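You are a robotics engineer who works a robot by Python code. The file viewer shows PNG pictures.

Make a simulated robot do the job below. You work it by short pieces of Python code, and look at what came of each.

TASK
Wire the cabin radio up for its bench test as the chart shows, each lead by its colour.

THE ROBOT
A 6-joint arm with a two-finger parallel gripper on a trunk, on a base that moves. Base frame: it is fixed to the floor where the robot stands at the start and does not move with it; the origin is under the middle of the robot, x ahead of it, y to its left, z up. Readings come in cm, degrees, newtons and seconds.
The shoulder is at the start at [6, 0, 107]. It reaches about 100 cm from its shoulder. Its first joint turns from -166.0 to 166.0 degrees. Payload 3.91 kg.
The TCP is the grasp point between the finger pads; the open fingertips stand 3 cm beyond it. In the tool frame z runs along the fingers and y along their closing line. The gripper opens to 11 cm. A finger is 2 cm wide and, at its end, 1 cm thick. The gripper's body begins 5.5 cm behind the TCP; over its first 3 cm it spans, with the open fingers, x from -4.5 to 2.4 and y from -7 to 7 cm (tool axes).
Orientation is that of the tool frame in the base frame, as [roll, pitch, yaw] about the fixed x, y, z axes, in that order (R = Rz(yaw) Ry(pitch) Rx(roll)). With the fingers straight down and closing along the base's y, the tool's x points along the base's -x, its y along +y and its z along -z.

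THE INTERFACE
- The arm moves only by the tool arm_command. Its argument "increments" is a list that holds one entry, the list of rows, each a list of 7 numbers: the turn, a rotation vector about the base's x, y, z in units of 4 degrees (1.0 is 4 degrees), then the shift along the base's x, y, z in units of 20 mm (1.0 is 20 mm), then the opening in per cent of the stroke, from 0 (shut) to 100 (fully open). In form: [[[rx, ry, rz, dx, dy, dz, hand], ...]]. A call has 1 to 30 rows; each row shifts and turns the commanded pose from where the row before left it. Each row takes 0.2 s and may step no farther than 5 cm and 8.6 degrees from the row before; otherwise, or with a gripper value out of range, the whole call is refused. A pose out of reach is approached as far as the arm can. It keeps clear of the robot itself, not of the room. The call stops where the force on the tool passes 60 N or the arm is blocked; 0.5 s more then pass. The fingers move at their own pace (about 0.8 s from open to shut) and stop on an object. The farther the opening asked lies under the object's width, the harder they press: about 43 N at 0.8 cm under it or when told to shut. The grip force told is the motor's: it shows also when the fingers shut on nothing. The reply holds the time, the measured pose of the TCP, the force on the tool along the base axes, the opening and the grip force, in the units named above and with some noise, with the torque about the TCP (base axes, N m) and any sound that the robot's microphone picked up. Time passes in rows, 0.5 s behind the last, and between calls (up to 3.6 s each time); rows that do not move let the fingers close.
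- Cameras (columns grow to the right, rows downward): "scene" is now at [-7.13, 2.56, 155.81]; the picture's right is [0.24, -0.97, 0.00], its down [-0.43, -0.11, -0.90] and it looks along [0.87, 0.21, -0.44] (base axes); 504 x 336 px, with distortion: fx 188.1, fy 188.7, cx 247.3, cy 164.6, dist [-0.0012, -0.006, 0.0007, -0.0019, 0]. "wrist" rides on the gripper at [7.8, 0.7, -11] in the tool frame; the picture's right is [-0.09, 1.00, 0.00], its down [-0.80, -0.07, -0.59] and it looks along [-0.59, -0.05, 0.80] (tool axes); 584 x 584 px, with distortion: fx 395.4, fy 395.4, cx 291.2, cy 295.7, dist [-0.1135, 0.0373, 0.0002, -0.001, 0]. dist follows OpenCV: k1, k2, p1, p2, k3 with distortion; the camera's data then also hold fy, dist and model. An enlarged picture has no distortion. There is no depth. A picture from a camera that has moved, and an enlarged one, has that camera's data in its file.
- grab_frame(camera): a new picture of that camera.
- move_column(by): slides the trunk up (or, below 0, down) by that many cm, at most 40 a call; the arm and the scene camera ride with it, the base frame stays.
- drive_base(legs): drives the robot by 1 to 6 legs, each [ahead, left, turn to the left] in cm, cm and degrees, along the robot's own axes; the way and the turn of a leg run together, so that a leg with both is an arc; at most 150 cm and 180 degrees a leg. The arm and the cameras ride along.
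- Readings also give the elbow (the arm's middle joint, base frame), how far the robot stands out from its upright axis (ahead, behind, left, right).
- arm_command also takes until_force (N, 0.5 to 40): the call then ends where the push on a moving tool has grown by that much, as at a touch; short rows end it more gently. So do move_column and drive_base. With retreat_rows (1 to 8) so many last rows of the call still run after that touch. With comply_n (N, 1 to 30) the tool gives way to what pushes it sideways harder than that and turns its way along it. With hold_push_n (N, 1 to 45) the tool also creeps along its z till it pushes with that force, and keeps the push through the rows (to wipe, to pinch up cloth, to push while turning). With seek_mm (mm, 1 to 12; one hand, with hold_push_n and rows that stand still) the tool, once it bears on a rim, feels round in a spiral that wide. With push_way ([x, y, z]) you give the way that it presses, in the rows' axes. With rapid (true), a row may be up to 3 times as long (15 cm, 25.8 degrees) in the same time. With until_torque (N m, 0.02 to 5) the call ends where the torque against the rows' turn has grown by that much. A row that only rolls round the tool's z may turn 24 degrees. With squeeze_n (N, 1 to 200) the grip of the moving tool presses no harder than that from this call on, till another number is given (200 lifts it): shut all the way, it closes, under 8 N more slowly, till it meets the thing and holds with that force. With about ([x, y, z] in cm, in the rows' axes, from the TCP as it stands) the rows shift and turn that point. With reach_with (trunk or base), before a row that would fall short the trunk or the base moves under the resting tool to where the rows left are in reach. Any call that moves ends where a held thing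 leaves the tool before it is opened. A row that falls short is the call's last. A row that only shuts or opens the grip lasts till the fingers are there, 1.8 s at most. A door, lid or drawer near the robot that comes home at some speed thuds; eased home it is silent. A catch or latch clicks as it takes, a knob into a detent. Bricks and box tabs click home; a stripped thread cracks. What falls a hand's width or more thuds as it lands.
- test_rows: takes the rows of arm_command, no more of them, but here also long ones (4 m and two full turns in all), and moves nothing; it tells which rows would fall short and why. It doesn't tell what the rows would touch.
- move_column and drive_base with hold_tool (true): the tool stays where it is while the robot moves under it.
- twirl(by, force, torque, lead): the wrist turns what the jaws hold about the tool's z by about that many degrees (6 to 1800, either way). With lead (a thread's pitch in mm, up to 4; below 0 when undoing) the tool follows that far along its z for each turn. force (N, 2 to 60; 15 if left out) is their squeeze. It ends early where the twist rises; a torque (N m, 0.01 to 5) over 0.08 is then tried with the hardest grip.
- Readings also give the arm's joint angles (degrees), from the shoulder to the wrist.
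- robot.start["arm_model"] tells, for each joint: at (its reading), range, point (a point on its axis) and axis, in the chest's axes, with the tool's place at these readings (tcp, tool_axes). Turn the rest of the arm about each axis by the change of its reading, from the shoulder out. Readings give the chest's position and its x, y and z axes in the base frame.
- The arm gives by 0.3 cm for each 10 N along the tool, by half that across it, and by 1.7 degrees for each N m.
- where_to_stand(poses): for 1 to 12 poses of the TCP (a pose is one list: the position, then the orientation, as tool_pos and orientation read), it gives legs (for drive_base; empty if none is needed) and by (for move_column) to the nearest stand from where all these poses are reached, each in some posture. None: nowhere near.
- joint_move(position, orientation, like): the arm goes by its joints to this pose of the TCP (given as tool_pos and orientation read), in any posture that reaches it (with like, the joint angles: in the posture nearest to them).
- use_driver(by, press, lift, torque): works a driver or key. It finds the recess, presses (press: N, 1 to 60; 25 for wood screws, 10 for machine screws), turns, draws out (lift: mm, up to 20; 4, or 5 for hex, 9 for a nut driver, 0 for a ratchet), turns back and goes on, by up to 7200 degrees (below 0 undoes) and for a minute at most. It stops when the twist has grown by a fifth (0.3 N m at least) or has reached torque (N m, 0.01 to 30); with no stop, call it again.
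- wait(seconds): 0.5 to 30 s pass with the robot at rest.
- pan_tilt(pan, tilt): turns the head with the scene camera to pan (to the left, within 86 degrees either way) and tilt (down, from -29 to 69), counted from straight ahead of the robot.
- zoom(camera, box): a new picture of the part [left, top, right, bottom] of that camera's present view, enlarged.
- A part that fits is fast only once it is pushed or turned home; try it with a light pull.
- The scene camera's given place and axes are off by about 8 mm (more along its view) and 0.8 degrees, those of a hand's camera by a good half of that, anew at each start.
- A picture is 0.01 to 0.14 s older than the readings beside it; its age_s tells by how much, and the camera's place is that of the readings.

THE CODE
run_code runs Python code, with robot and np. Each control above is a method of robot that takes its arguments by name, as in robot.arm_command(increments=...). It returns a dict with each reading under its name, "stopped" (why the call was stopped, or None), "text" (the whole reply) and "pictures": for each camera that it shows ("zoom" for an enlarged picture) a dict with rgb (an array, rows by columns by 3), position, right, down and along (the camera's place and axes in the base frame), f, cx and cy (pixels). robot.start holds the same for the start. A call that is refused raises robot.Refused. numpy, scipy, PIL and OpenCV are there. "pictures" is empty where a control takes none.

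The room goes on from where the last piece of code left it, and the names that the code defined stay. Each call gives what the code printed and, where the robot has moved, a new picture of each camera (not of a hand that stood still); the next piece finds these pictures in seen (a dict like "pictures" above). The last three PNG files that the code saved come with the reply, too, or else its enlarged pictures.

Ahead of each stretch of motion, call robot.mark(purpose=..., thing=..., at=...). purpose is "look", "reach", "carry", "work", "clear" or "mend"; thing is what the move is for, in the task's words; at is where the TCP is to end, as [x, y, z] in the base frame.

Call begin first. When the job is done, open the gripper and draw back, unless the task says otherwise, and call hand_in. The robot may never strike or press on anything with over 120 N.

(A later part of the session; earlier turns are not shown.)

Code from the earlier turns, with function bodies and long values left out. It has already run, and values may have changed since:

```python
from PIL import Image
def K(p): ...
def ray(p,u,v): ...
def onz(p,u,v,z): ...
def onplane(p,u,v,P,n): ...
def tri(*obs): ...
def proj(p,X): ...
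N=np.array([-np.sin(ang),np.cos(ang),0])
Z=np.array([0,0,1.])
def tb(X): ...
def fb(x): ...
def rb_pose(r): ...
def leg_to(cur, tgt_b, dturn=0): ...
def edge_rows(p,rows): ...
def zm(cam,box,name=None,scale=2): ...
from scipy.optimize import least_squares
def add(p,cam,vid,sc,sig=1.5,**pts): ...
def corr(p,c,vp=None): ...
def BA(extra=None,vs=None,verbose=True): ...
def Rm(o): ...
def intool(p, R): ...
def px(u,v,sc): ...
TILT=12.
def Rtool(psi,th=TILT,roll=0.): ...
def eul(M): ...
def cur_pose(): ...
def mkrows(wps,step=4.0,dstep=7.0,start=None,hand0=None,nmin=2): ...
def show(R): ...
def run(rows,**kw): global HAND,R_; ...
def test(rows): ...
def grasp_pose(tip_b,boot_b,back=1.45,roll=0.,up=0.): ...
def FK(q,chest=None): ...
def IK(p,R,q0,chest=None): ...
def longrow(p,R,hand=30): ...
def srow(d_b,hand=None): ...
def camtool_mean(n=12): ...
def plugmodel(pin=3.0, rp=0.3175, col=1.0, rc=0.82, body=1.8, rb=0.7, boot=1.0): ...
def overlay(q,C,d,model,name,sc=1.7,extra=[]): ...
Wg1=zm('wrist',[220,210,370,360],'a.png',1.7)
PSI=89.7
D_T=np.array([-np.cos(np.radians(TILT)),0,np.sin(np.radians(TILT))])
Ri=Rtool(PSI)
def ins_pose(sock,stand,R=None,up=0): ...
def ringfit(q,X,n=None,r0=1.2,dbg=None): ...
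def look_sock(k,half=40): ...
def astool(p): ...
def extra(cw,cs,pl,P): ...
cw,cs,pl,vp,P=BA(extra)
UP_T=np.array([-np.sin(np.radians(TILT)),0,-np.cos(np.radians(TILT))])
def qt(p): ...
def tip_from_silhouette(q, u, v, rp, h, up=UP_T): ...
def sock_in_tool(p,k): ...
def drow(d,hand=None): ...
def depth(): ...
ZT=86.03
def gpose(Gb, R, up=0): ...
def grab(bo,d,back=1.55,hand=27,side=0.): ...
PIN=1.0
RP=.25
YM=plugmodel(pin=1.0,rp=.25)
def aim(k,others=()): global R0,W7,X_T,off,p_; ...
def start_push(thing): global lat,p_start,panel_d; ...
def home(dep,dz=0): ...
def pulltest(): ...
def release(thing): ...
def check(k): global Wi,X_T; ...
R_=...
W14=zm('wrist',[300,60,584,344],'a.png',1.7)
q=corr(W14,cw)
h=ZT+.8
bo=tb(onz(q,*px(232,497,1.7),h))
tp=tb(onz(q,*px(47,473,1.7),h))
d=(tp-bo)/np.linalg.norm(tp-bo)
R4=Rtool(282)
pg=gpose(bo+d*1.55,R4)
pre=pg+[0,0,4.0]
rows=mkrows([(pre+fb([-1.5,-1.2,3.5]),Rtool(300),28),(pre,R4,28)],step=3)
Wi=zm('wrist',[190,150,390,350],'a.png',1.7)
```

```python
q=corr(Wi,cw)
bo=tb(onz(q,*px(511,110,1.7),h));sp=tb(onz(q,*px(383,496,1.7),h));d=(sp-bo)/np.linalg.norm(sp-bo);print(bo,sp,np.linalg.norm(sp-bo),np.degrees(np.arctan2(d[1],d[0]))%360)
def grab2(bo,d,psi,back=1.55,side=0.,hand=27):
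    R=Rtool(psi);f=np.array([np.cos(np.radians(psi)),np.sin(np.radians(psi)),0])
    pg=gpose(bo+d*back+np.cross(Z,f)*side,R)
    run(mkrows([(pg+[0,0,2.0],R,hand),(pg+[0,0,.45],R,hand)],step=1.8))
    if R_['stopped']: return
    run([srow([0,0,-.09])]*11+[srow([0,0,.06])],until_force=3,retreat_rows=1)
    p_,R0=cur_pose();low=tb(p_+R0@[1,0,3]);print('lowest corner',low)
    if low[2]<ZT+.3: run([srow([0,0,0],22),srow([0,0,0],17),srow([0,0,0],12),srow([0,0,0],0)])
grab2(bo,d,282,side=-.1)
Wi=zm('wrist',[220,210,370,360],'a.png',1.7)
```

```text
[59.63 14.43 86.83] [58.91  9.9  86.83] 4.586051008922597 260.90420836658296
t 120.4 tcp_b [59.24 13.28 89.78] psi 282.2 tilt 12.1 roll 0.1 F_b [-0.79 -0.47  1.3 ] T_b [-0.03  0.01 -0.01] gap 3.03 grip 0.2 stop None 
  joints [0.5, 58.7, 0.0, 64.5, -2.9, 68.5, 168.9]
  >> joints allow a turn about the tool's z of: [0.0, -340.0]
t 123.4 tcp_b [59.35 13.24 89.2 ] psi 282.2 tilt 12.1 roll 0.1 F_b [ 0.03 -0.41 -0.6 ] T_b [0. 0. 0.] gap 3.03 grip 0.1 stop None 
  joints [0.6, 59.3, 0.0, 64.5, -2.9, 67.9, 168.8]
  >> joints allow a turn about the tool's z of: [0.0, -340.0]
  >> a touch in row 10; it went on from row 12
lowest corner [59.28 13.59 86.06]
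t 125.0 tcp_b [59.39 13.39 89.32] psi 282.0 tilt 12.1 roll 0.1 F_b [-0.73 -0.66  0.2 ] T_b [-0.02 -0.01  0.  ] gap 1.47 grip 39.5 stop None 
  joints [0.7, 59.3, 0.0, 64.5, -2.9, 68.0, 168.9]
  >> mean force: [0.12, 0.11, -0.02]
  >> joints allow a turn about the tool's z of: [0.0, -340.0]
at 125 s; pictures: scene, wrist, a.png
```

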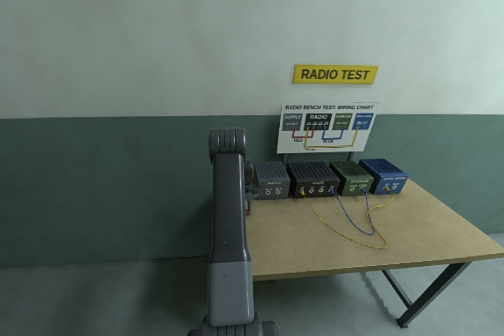

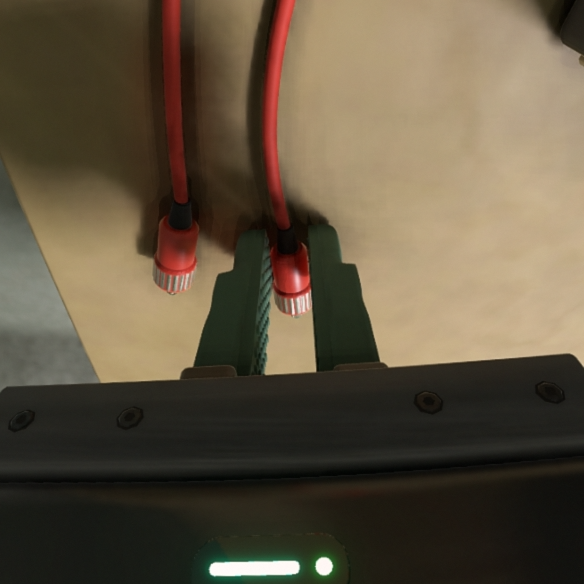

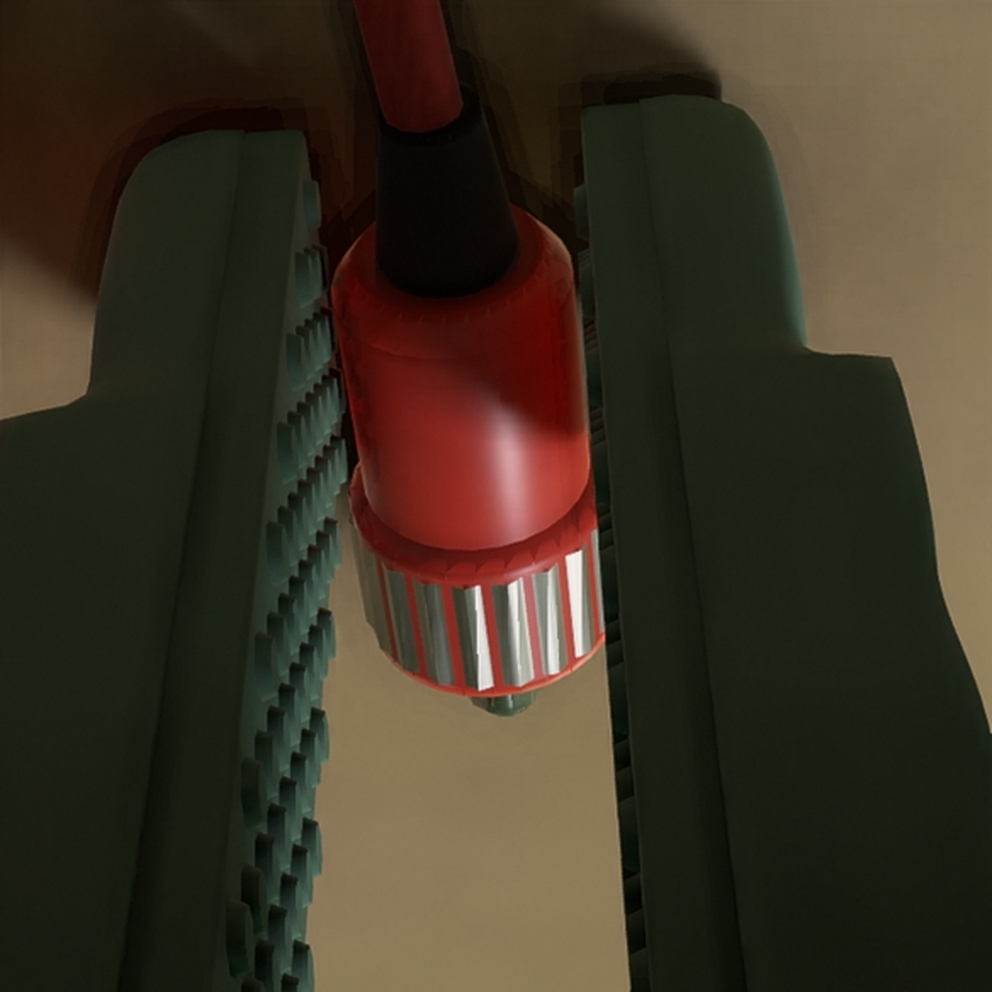

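```python
def dirT(pitch): return D_T*np.cos(np.radians(pitch))+UP_T*np.sin(np.radians(pitch))
def upT(pitch): return -D_T*np.sin(np.radians(pitch))+UP_T*np.cos(np.radians(pitch))
def rowof(q,C,pitch,s_,r_): return (proj(q,C-dirT(pitch)*s_+upT(pitch)*r_)[1]+.5)*1.7-.5
from scipy.optimize import brentq
q1=qt(Wg1);C1=tip_from_silhouette(q1,*px(519,887,1.7),.3175,.78)-D_T*(3-.3175)
feat=[(.22,163),(.42,322),(.79,698)]
SS=[brentq(lambda s_:rowof(q1,C1,0,s_,r_)-v,-1,6) for r_,v in feat];print(SS)
def fitplug(q,rows_,tiprow,tipcol,h0=.78):
    def f(x):
        C=np.array([1,0,3.])+UP_T*x[1]+D_T*x[0]
        e=[(rowof(q,C,x[2],s_,r_)-v)/2 for s_,(r_,_),v in zip(SS,feat,rows_)]
        Sc=C+dirT(x[2])*(PIN-RP);o,r_=ray(q,*px(tipcol,tiprow,1.7));w_=Sc-o;w_[1]=0;r2=r_.copy();r2[1]=0;r2/=np.linalg.norm(r2)
        e.append((np.linalg.norm(w_-r2*(w_@r2))-RP)/.03)
        t=np.tan(np.radians(x[2]));e.append((min(x[1]-1.0*t-.8,x[1]-2.7*t-.7,x[1]-.8)-(h0-.8))/.02)
        return e
    so=least_squares(f,[3.3,.85,2]);x=so.x;print('axial,h,pitch',x,so.fun)
    C=np.array([1,0,3.])+UP_T*x[1]+D_T*x[0];Sc=C+dirT(x[2])*(PIN-RP)
    o,r_=ray(q,*px(tipcol,tiprow-30,1.7));C[1]=(o+r_*(Sc[2]-o[2])/r_[2])[1]
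    return C,x[2]
print(fitplug(qt(Wi),[152,316,700],714,499))
C_R,PITCH=fitplug(qt(Wi),[131,296,697],716,504);print(C_R,PITCH)
overlay(qt(Wi),C_R,dirT(PITCH),YM,'a.png')
```

```text
[3.8841445874695832, 2.909230021740191, 0.008317399806884994]
axial,h,pitch [3.43 0.81 1.41] [ 0.71 -0.68 -0.55 -0.99  0.15]
(array([-2.52,  0.01,  2.92]), np.float64(1.4070857394081135))
axial,h,pitch [3.37 0.86 3.72] [ 0.04  0.18 -0.81 -1.22  0.1 ]
[-2.47  0.05  2.86] 3.7192024740536964
at 125 s; pictures: a.png
```

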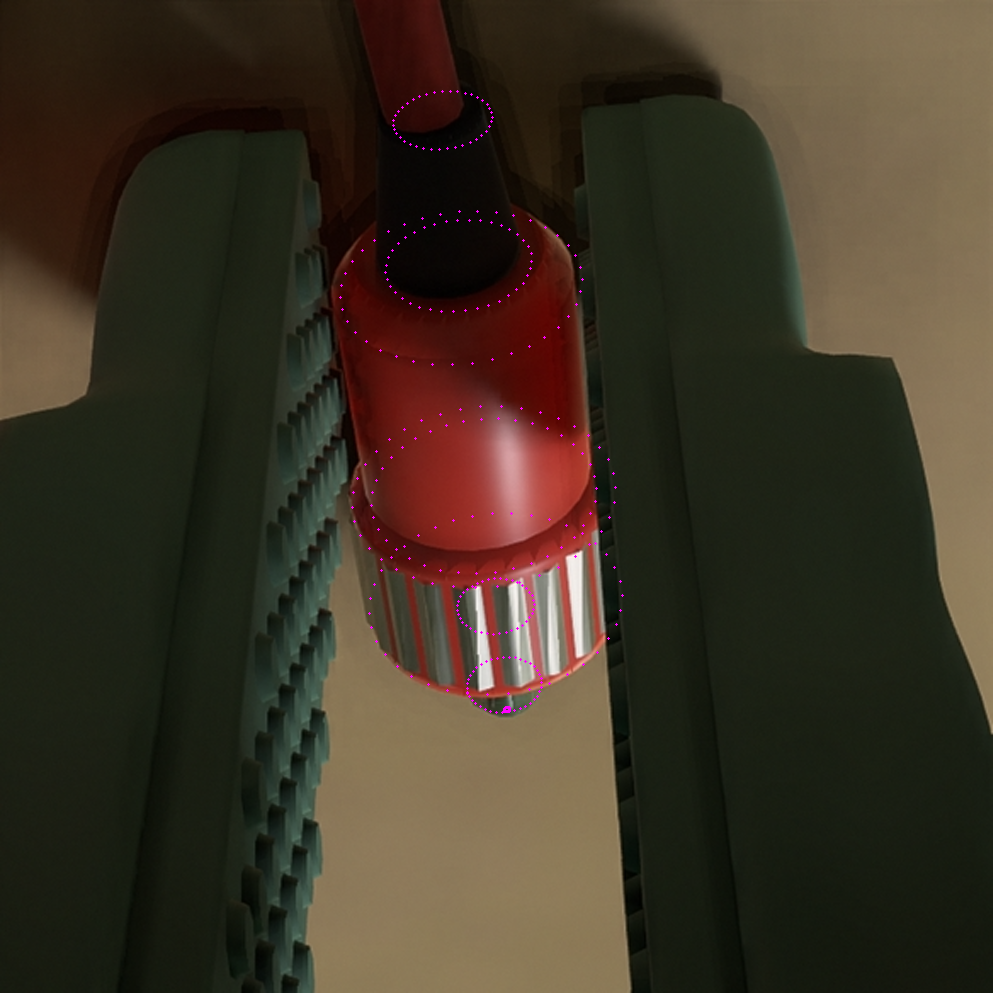

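```python
D0_T=D_T.copy()
C_T=C_R.copy();D_T=dirT(PITCH)
Ri=Rtool(PSI,TILT-PITCH)
print(tb(Ri@D_T))
def gp(u,n,up,psi,th=TILT): R=Rtool(psi,th);return (gpose([u,n],R,up),R,0)
rows=mkrows([gp(60.3,11.2,3.0,292),gp(63,8.5,5.5,325),gp(67.5,7.5,6.2,362,11)],step=2.0,dstep=6.0);test(rows)
robot.mark(purpose='carry',thing='red lead, first plug to SUPPLY 28 V',at=list(map(float,ins_pose(P['V28'],-PIN))))
run(rows)
S15=zm('scene',[200,155,320,235],'a.png')
```

```text
[0.01 1.   0.  ]
16 every row is in reach
t 128.5 tcp_b [66.99  7.41 95.45] psi 1.9 tilt 10.4 roll -0.2 F_b [ 0.47 -0.16  0.1 ] T_b [-0.01 -0.   -0.01] gap 1.46 grip 39.4 stop None 
  joints [6.1, 44.7, 0.0, 84.3, -13.7, 50.4, 90.9]
  >> joints allow a turn about the tool's z of: [80.0, -260.0]
at 129 s; pictures: scene, wrist, a.png
```

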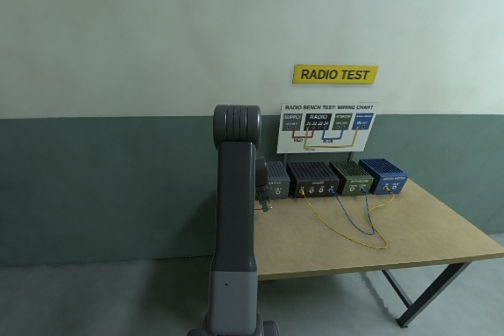

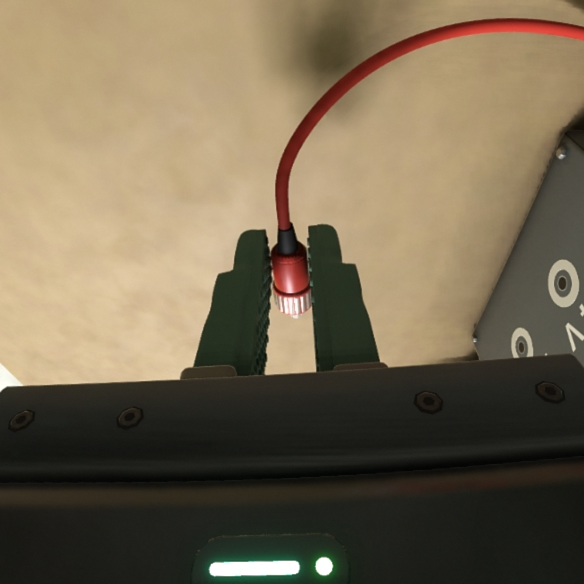

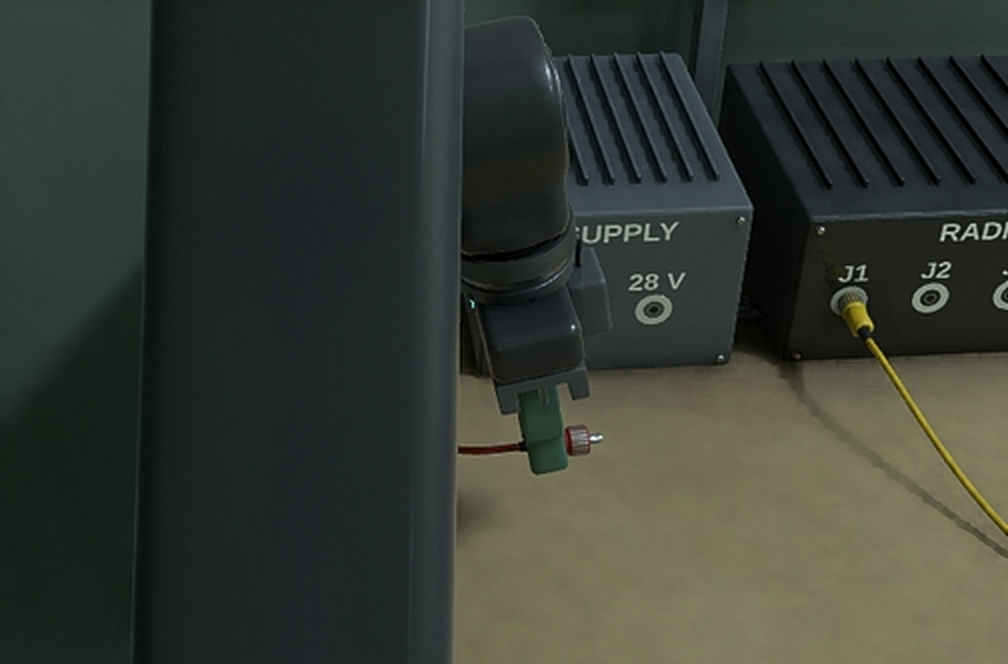

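```python
pt=ins_pose(P['V28'],1.0,up=0.0);print(tb(pt))
rows=mkrows([gp(73,9.5,5.8,408,9.5),(pt+fb([-.4,-2.2,.4]),Rtool(84,TILT-PITCH),0),(pt,Ri,0)],step=2.0,dstep=6.0);test(rows)
run(rows)
aim('V28',['V14'])
S15=zm('scene',[200,155,320,235],'b.png')
```

```text
[77.1  16.07 93.73]
17 every row is in reach
t 133.2 tcp_b [77.17 16.17 93.54] psi 89.7 tilt 8.5 roll 0.5 F_b [-0.48 -0.79 -0.4 ] T_b [0.01 0.01 0.  ] gap 1.46 grip 39.8 stop None 
  joints [18.4, 56.1, 0.0, 61.0, 3.5, 54.8, -19.6]
  >> joints allow a turn about the tool's z of: [190.0, -150.0]
V14 [71.4  20.96 91.27] r 1.183 23 d [-0.17  0.    0.02]
V28 seen at [76.86 21.01 91.21] r 1.195 55
tip->hole (u,n,z) [-0.09  0.96  0.1 ]
at 135 s; pictures: scene, wrist, a.png, b.png
```

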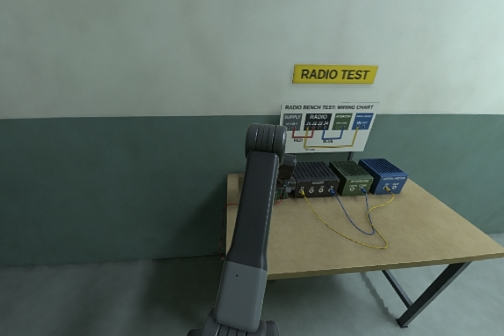

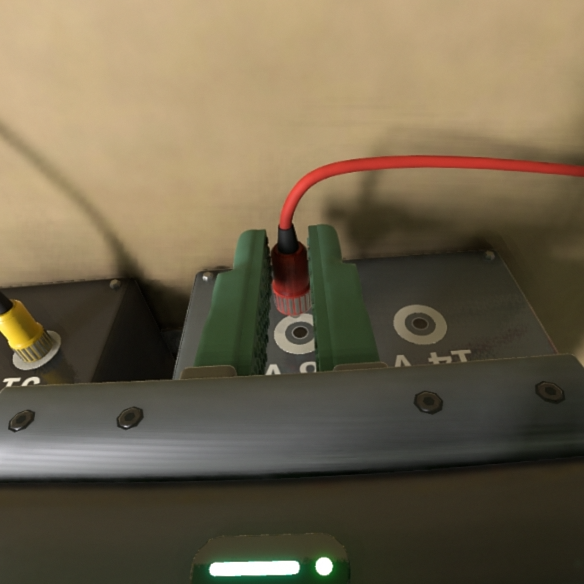

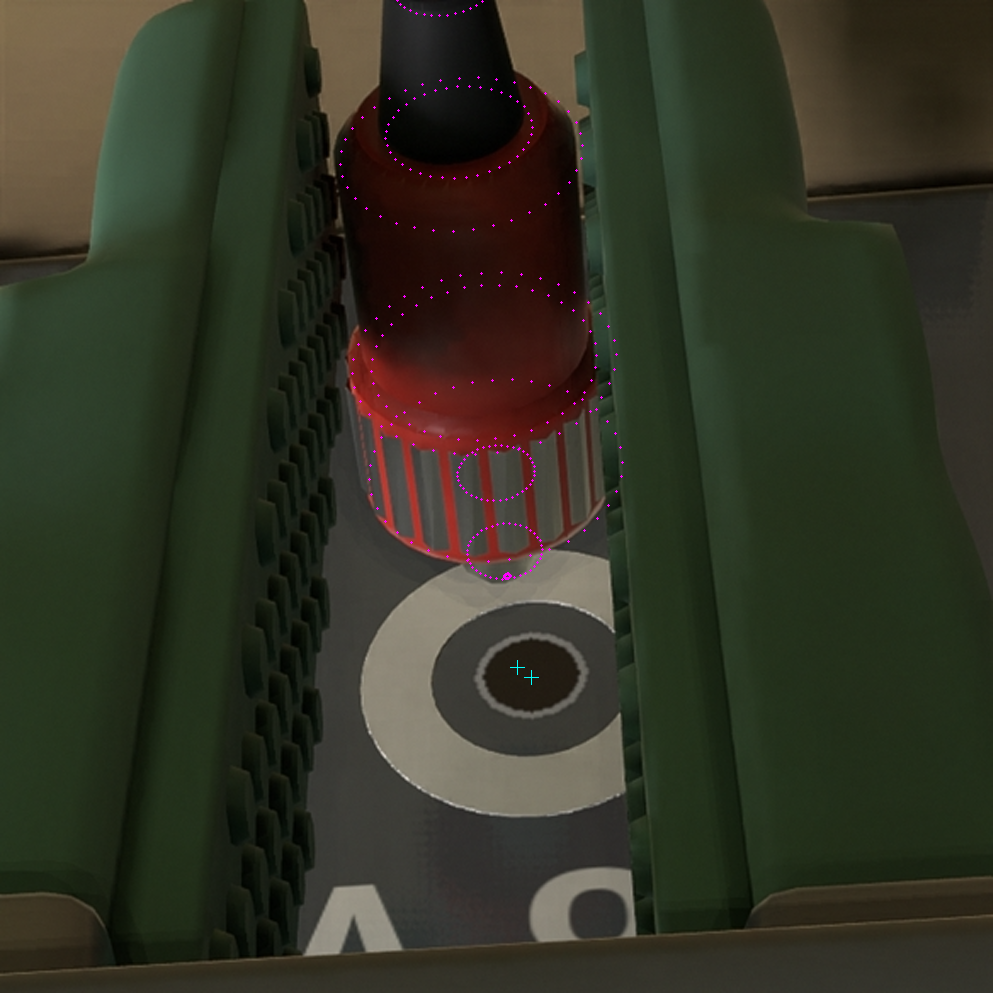

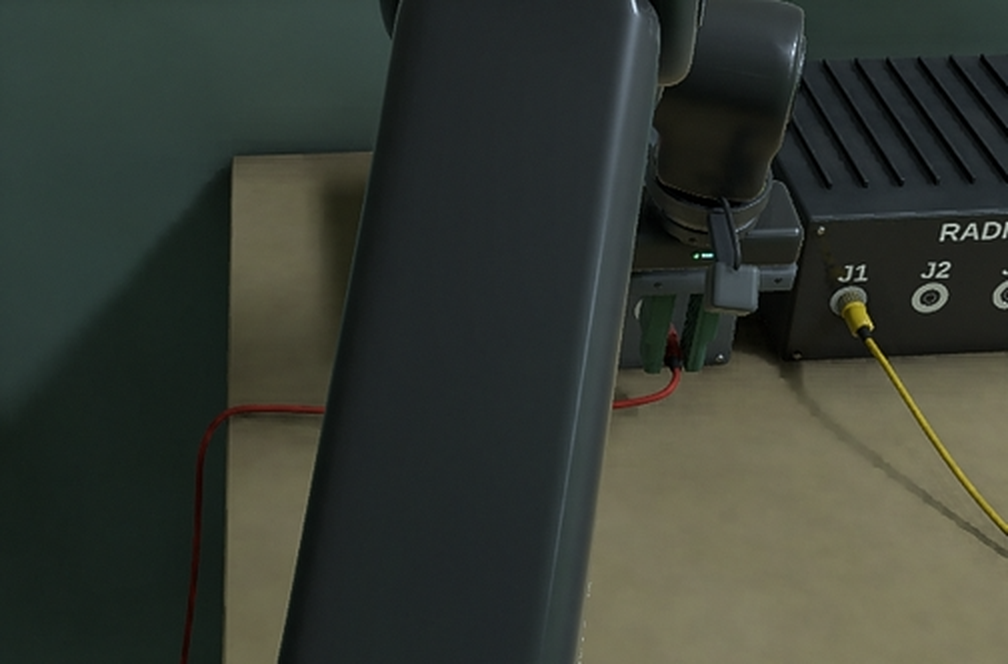

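```python
S16=zm('scene',[170,185,290,265],'a.png');S16b=zm('scene',[190,215,262,263],'b.png')
```

```text
at 139 s; pictures: a.png, b.png
```

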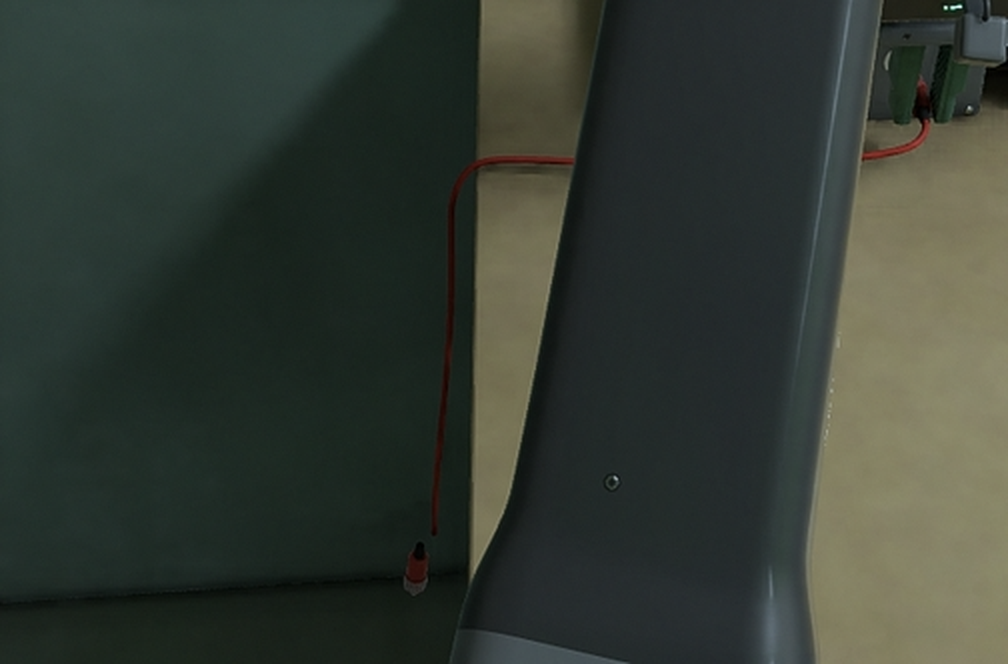

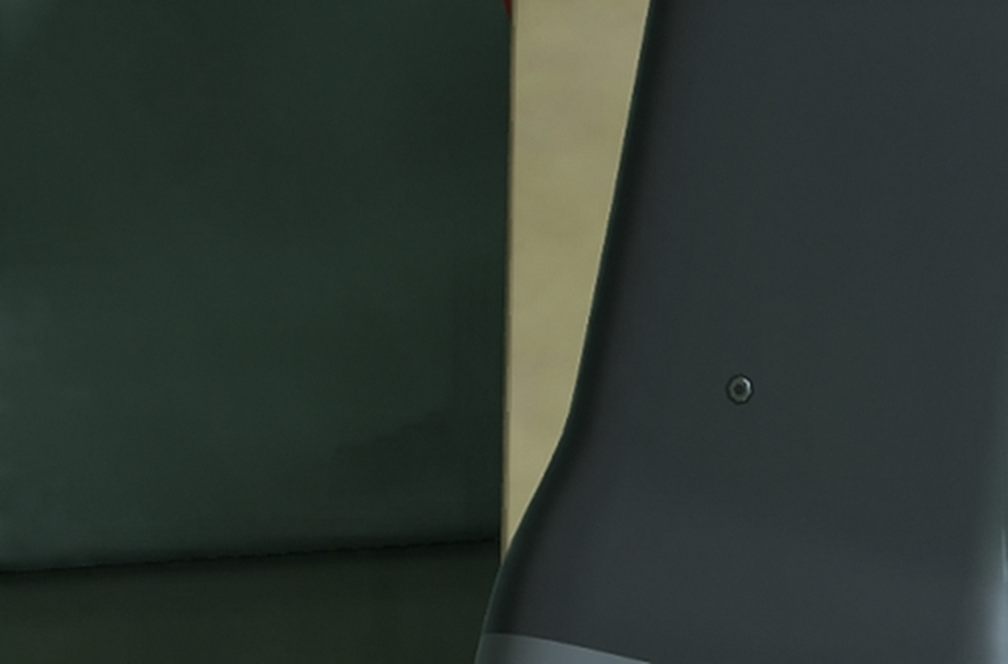

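```python
q=corr(S16,cs)
e=tb(onz(q,*px(478,165,2),ZT+.2));print('edge',e)
for uv in [(453,205),(450,330),(435,533),(419,545),(414,594)]: print(uv,tb(onplane(q,*px(*uv,2),fb([0,e[1],0]),N)))
ims=[]
for i in range(4):
    p=zm('scene',[190,190,274,270]);ims.append(p['rgb'])
Image.fromarray(np.concatenate([np.concatenate(ims[:2],1),np.concatenate(ims[2:],1)],0)).save('a.png')
```

```text
edge [49.41 18.73 86.23]
(453, 205) [47.66 18.73 82.91]
(450, 330) [46.89 18.73 71.4 ]
(435, 533) [44.67 18.73 49.72]
(419, 545) [43.4  18.73 48.42]
(414, 594) [42.66 18.73 42.47]
at 142 s; pictures: a.png
```

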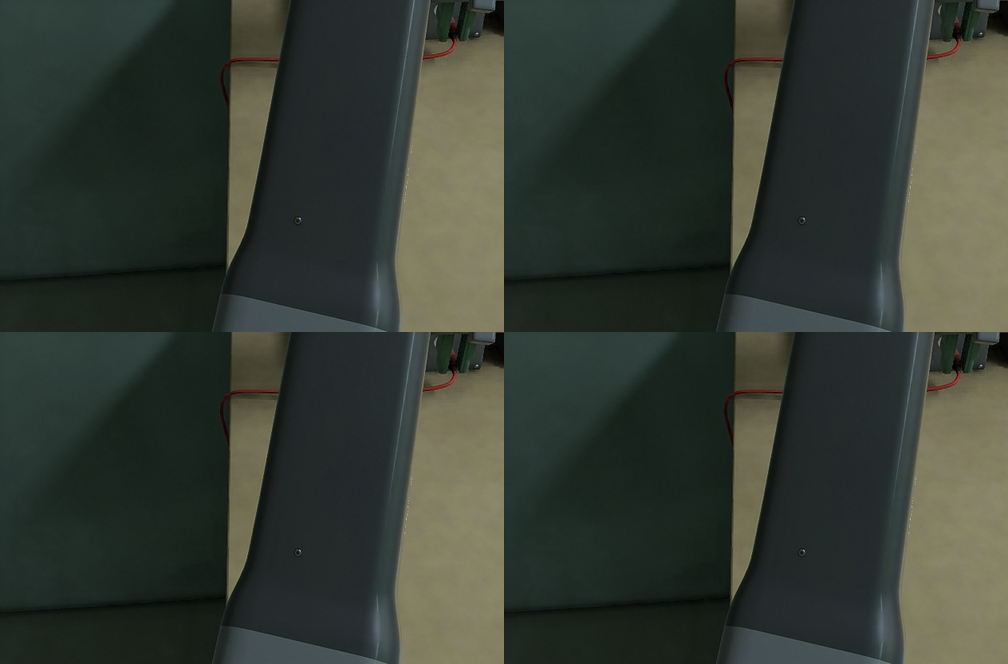

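```python
robot.mark(purpose='mend',thing='red lead, let the hanging end settle',at=list(map(float,cur_pose()[0])))
ims=[]
R_=robot.wait(seconds=10)
for i in range(4):
    ims.append(zm('scene',[190,190,274,270])['rgb'])
    if i<3: R_=robot.wait(seconds=0.5)
show(R_)
Image.fromarray(np.concatenate([np.concatenate(ims[:2],1),np.concatenate(ims[2:],1)],0)).save('a.png')
```

```text
t 153.8 tcp_b [77.17 16.17 93.54] psi 89.6 tilt 8.5 roll 0.2 F_b [-0.57  0.45 -1.1 ] T_b [-0.01  0.01 -0.02] gap 1.46 grip 40.0 stop None 
  joints [18.4, 56.1, 0.0, 61.0, 3.5, 54.8, -19.6]
  >> mean force: [-0.41, 0.13, -0.44]
at 154 s; pictures: scene, wrist, a.png
```

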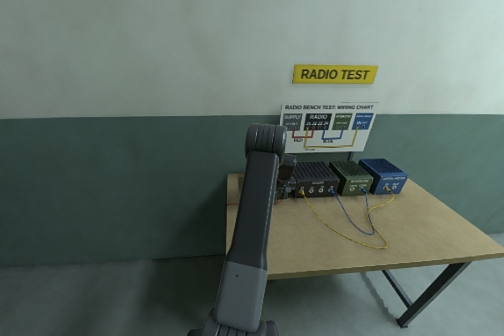

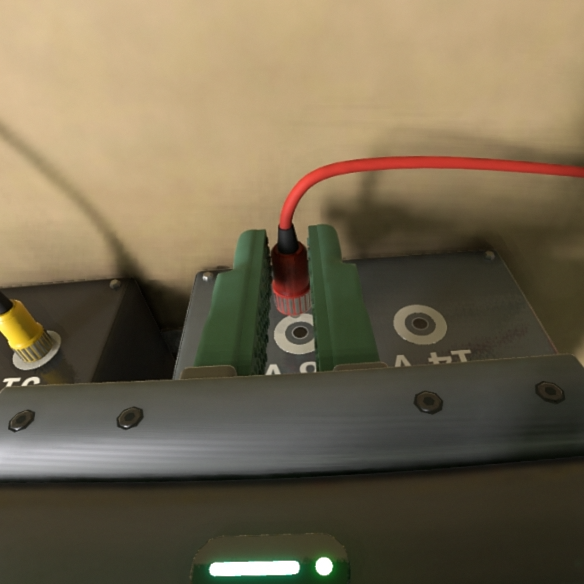

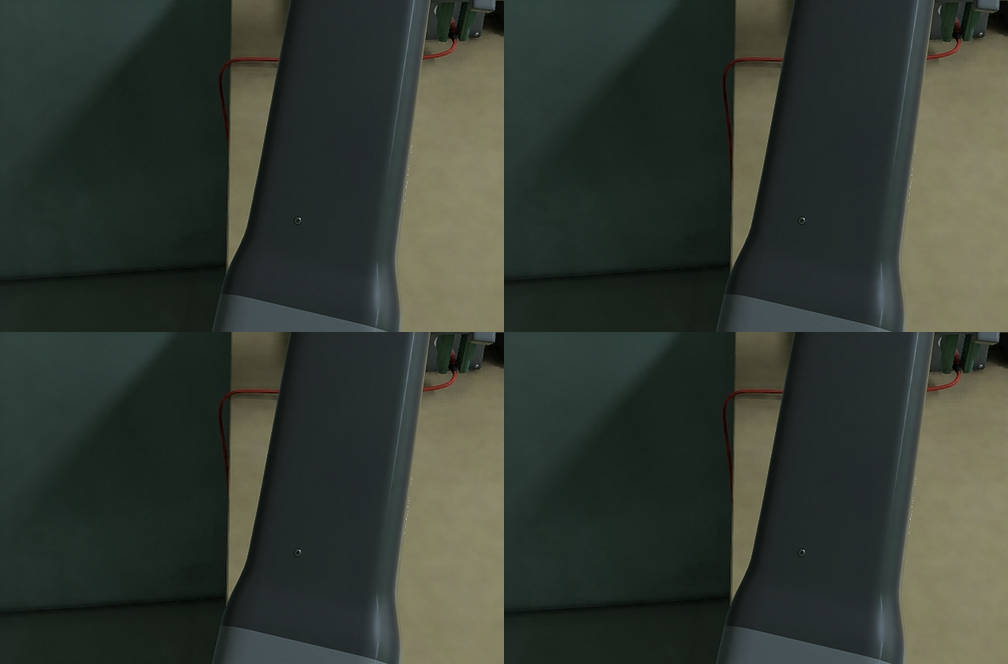

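```python
p_,R0=cur_pose()
rows=mkrows([(p_+fb([1.0,-4,2.5]),Ri,0),(fb([86,6,103]),Rtool(80,8.5),0),(fb([96,1,110]),Rtool(65,8.5),0)],step=1.7);test(rows)
robot.mark(purpose='mend',thing='red lead, draw the hanging plug back onto the bench',at=list(map(float,fb([126,1,110]))))
run(rows)
S17=zm('scene',[200,165,305,235],'a.png')
```

```text
20 every row is in reach
t 158.3 tcp_b [ 95.87   0.93 110.02] psi 65.5 tilt 8.5 roll 0.0 F_b [-0.82  0.26 -0.4 ] T_b [-0.01  0.01 -0.02] gap 1.46 grip 40.5 stop None 
  joints [39.3, 42.7, 0.0, 57.6, 2.2, 71.4, -15.1]
  >> joints allow a turn about the tool's z of: [180.0, -150.0]
at 158 s; pictures: scene, wrist, a.png
```

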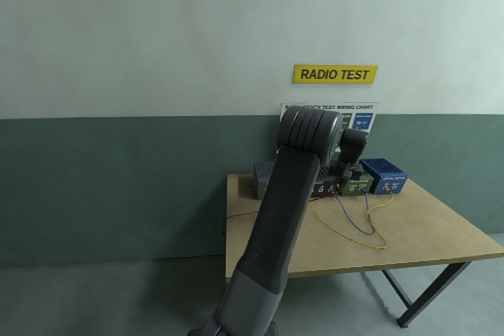

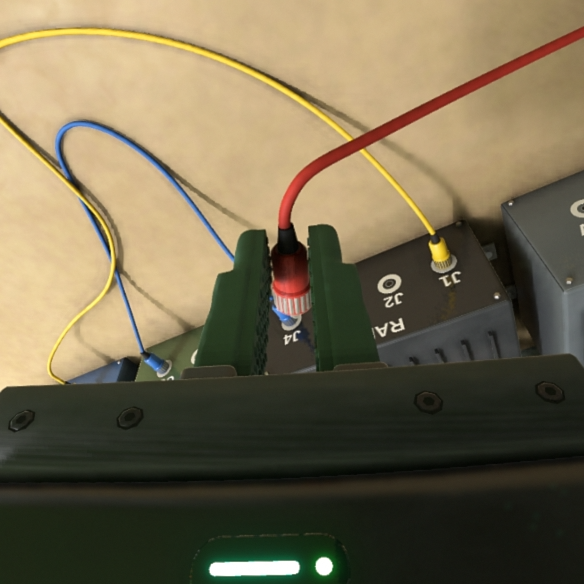

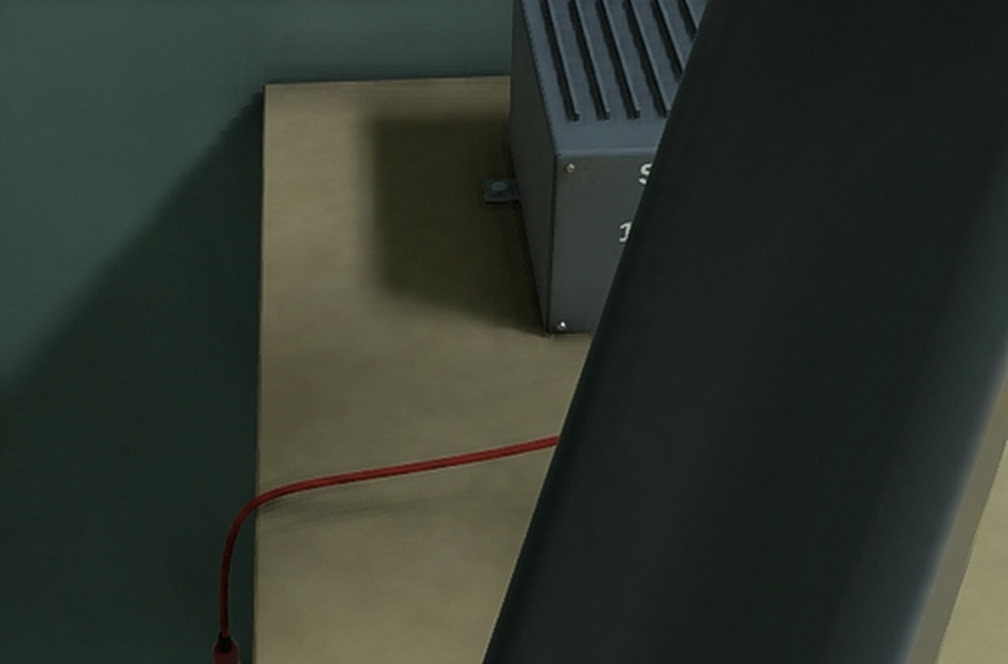

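```python
cur=rb_pose(R_);L=leg_to(cur,(79.5,-50.5));print(L)
R_=robot.drive_base(legs=[L],until_force=5);show(R_);print(tb([*rb_pose(R_)[:2],0]),rb_pose(R_)[2])
S17=zm('scene',[160,165,280,245],'a.png')
```

```text
[-0.5728386515644868, -27.914468536334983, 0.0]
t 164.9 tcp_b [123.78   0.13 110.1 ] psi 65.0 tilt 8.6 roll -0.1 F_b [ 0.29  0.09 -0.9 ] T_b [ 0.01  0.   -0.01] gap 1.46 grip 39.7 stop None 
  joints [39.3, 42.7, 0.0, 57.6, 2.1, 71.4, -15.1]
[ 79.11 -50.57   0.  ] 72.1
at 165 s; pictures: scene, wrist, a.png
```

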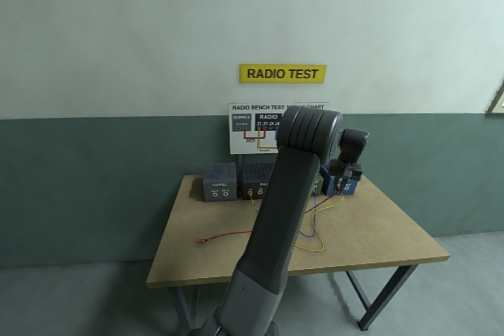

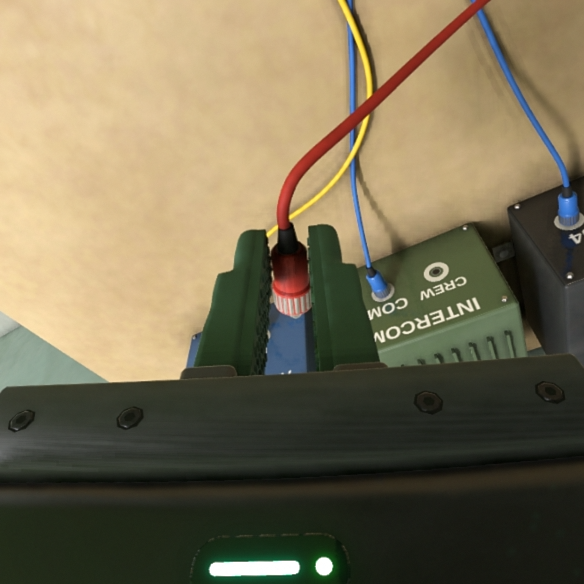

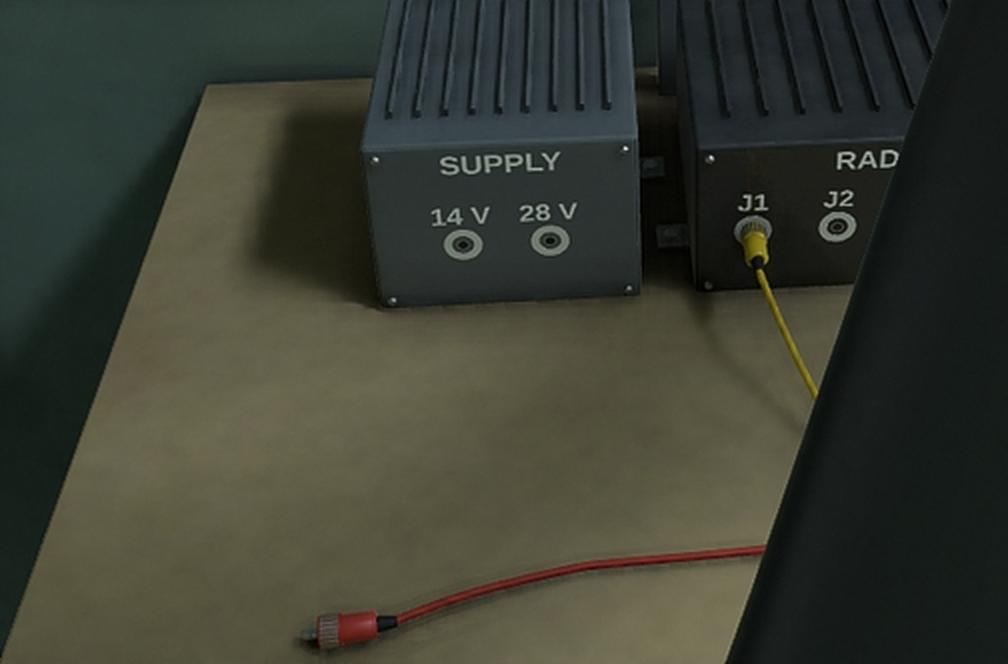

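```python
q=corr(S17,cs);print('free plug',tb(onz(q,*px(398,622,2),86.8)),tb(onz(q,*px(303,634,2),86.8)))
T_=TILT-PITCH
rows=mkrows([(fb([123,6,104]),Rtool(80,T_),0),(fb([118,10,100]),Rtool(96,T_),0),(fb([109,11,99]),Rtool(105,T_),0)],step=2.0);test(rows)
robot.mark(purpose='carry',thing='red lead, first plug to RADIO J2',at=list(map(float,ins_pose(P['J2'],-PIN))))
run(rows)
S18=zm('scene',[160,175,340,295],'a.png')
```

```text
free plug [69.14 -3.5  86.8 ] [64.41 -3.82 86.8 ]
15 every row is in reach
t 168.4 tcp_b [109.02  10.65  99.01] psi 105.1 tilt 8.3 roll 0.1 F_b [-0.09  0.92 -0.1 ] T_b [0.01 0.03 0.  ] gap 1.46 grip 39.9 stop None 
  joints [23.9, 49.9, 0.0, 62.9, 6.1, 60.9, -42.0]
  >> joints allow a turn about the tool's z of: [210.0, -130.0]
at 168 s; pictures: scene, wrist, a.png
```

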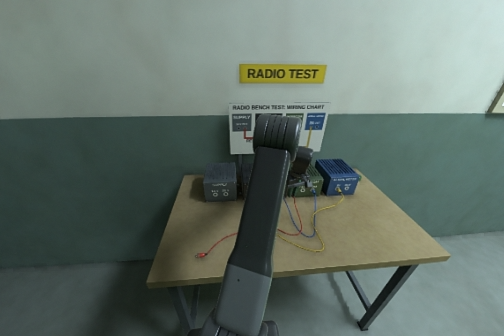

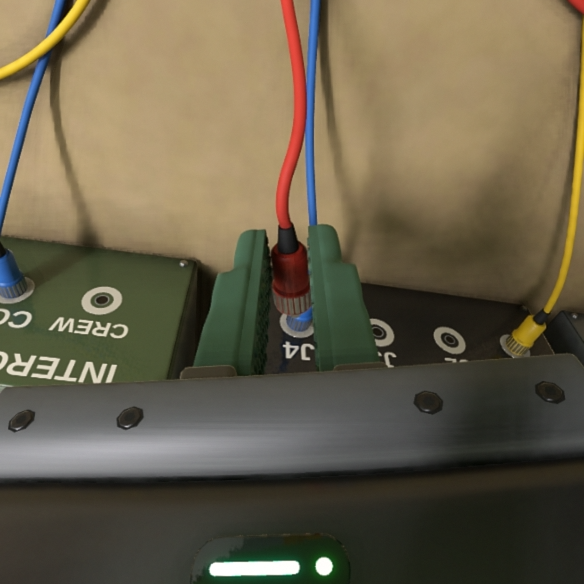

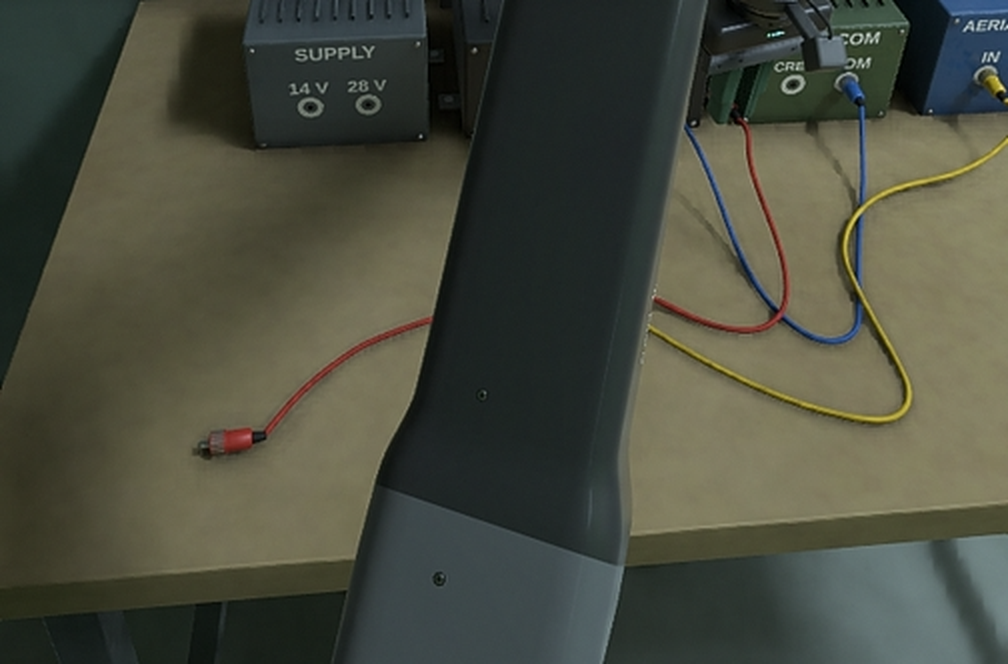

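```python
q=corr(S18,cs);print('free plug',tb(onz(q,*px(266,435,2),86.8)),tb(onz(q,*px(197,447,2),86.8)))
print([tb(onz(q,*px(*uv,2),86.3)).round(1).tolist() for uv in [(300,392),(350,353),(430,320),(655,300),(720,328),(770,322),(787,280)]], 'edge',tb(onz(q,*px(200,575,2),ZT)))
rows=mkrows([(fb([103,13.5,97.5]),Rtool(100,T_),0)],step=1.5);test(rows)
run(rows)
S19=zm('scene',[160,175,340,295],'a.png')
```

```text
free plug [ 69.59 -10.07  86.8 ] [ 64.81 -10.58  86.8 ]
[[71.8, -6.4, 86.3], [75.4, -3.2, 86.3], [81.8, -0.6, 86.3], [100.5, -0.2, 86.3], [105.1, -3.4, 86.3], [109.3, -3.1, 86.3], [112.2, 1.0, 86.3]] edge [ 66.11 -19.12  86.03]
7 every row is in reach
t 170.2 tcp_b [102.83  13.55  97.35] psi 99.9 tilt 8.3 roll 0.0 F_b [ 0.26  0.5  -0.8 ] T_b [-0.    0.01  0.01] gap 1.46 grip 39.8 stop None 
  joints [17.2, 50.5, 0.0, 64.9, 4.5, 57.2, -29.7]
  >> joints allow a turn about the tool's z of: [200.0, -140.0]
at 170 s; pictures: scene, wrist, a.png
```

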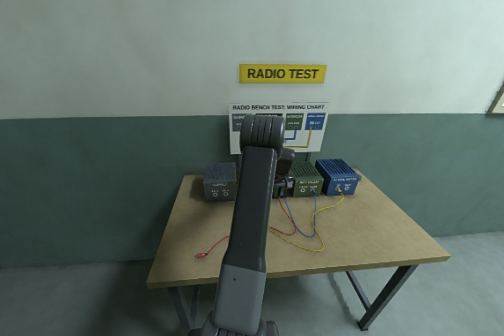

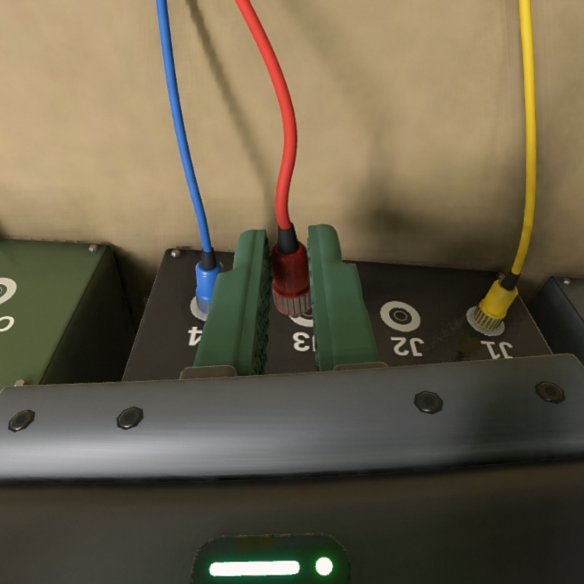

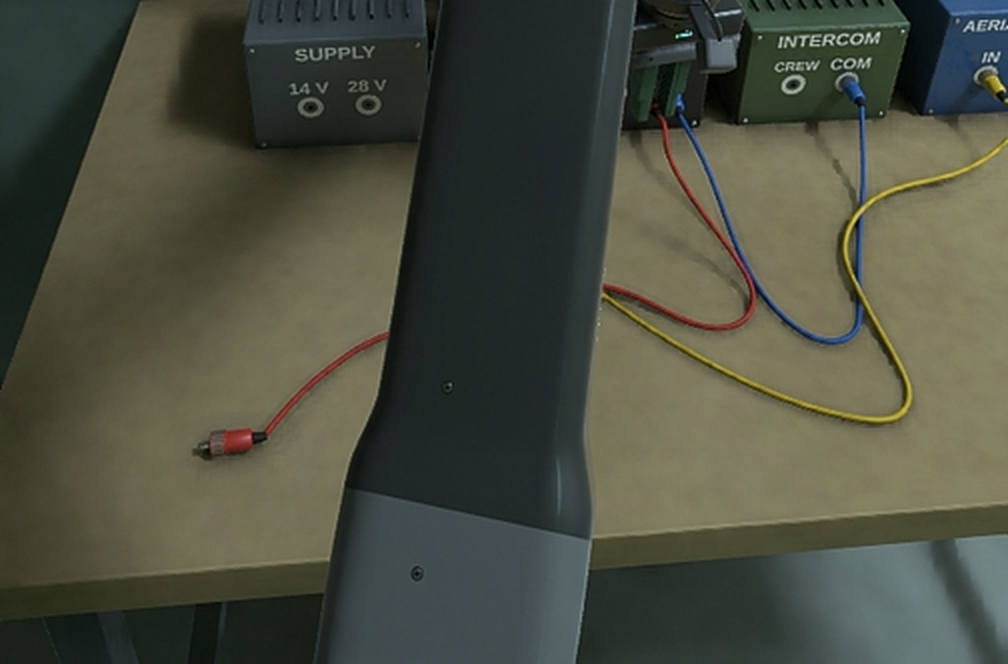

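```python
pt=ins_pose(P['J2'],1.0,up=0.05);print(tb(pt))
rows=mkrows([(pt+fb([1.2,-1.2,1.0]),Rtool(92,T_),0),(pt,Ri,0)],step=1.5);test(rows)
run(rows)
aim('J2',['J3'])
S19=zm('scene',[160,175,340,295],'b.png')
```

```text
[95.58 15.96 93.78]
8 every row is in reach
t 172.2 tcp_b [95.72 15.98 94.01] psi 89.6 tilt 8.0 roll -0.1 F_b [0.04 0.54 0.6 ] T_b [-0.   -0.02  0.01] gap 1.46 grip 39.9 stop None 
  joints [9.5, 53.0, 0.0, 67.1, 1.6, 51.8, -10.2]
  >> joints allow a turn about the tool's z of: [180.0, -160.0]
J3 [101.04  20.78  91.33] r 1.200 67 d [-0.02  0.    0.08]
J2 seen at [95.55 20.81 91.35] r 1.202 46
tip->hole (u,n,z) [-0.12  1.01 -0.2 ]
at 172 s; pictures: scene, wrist, a.png, b.png
```

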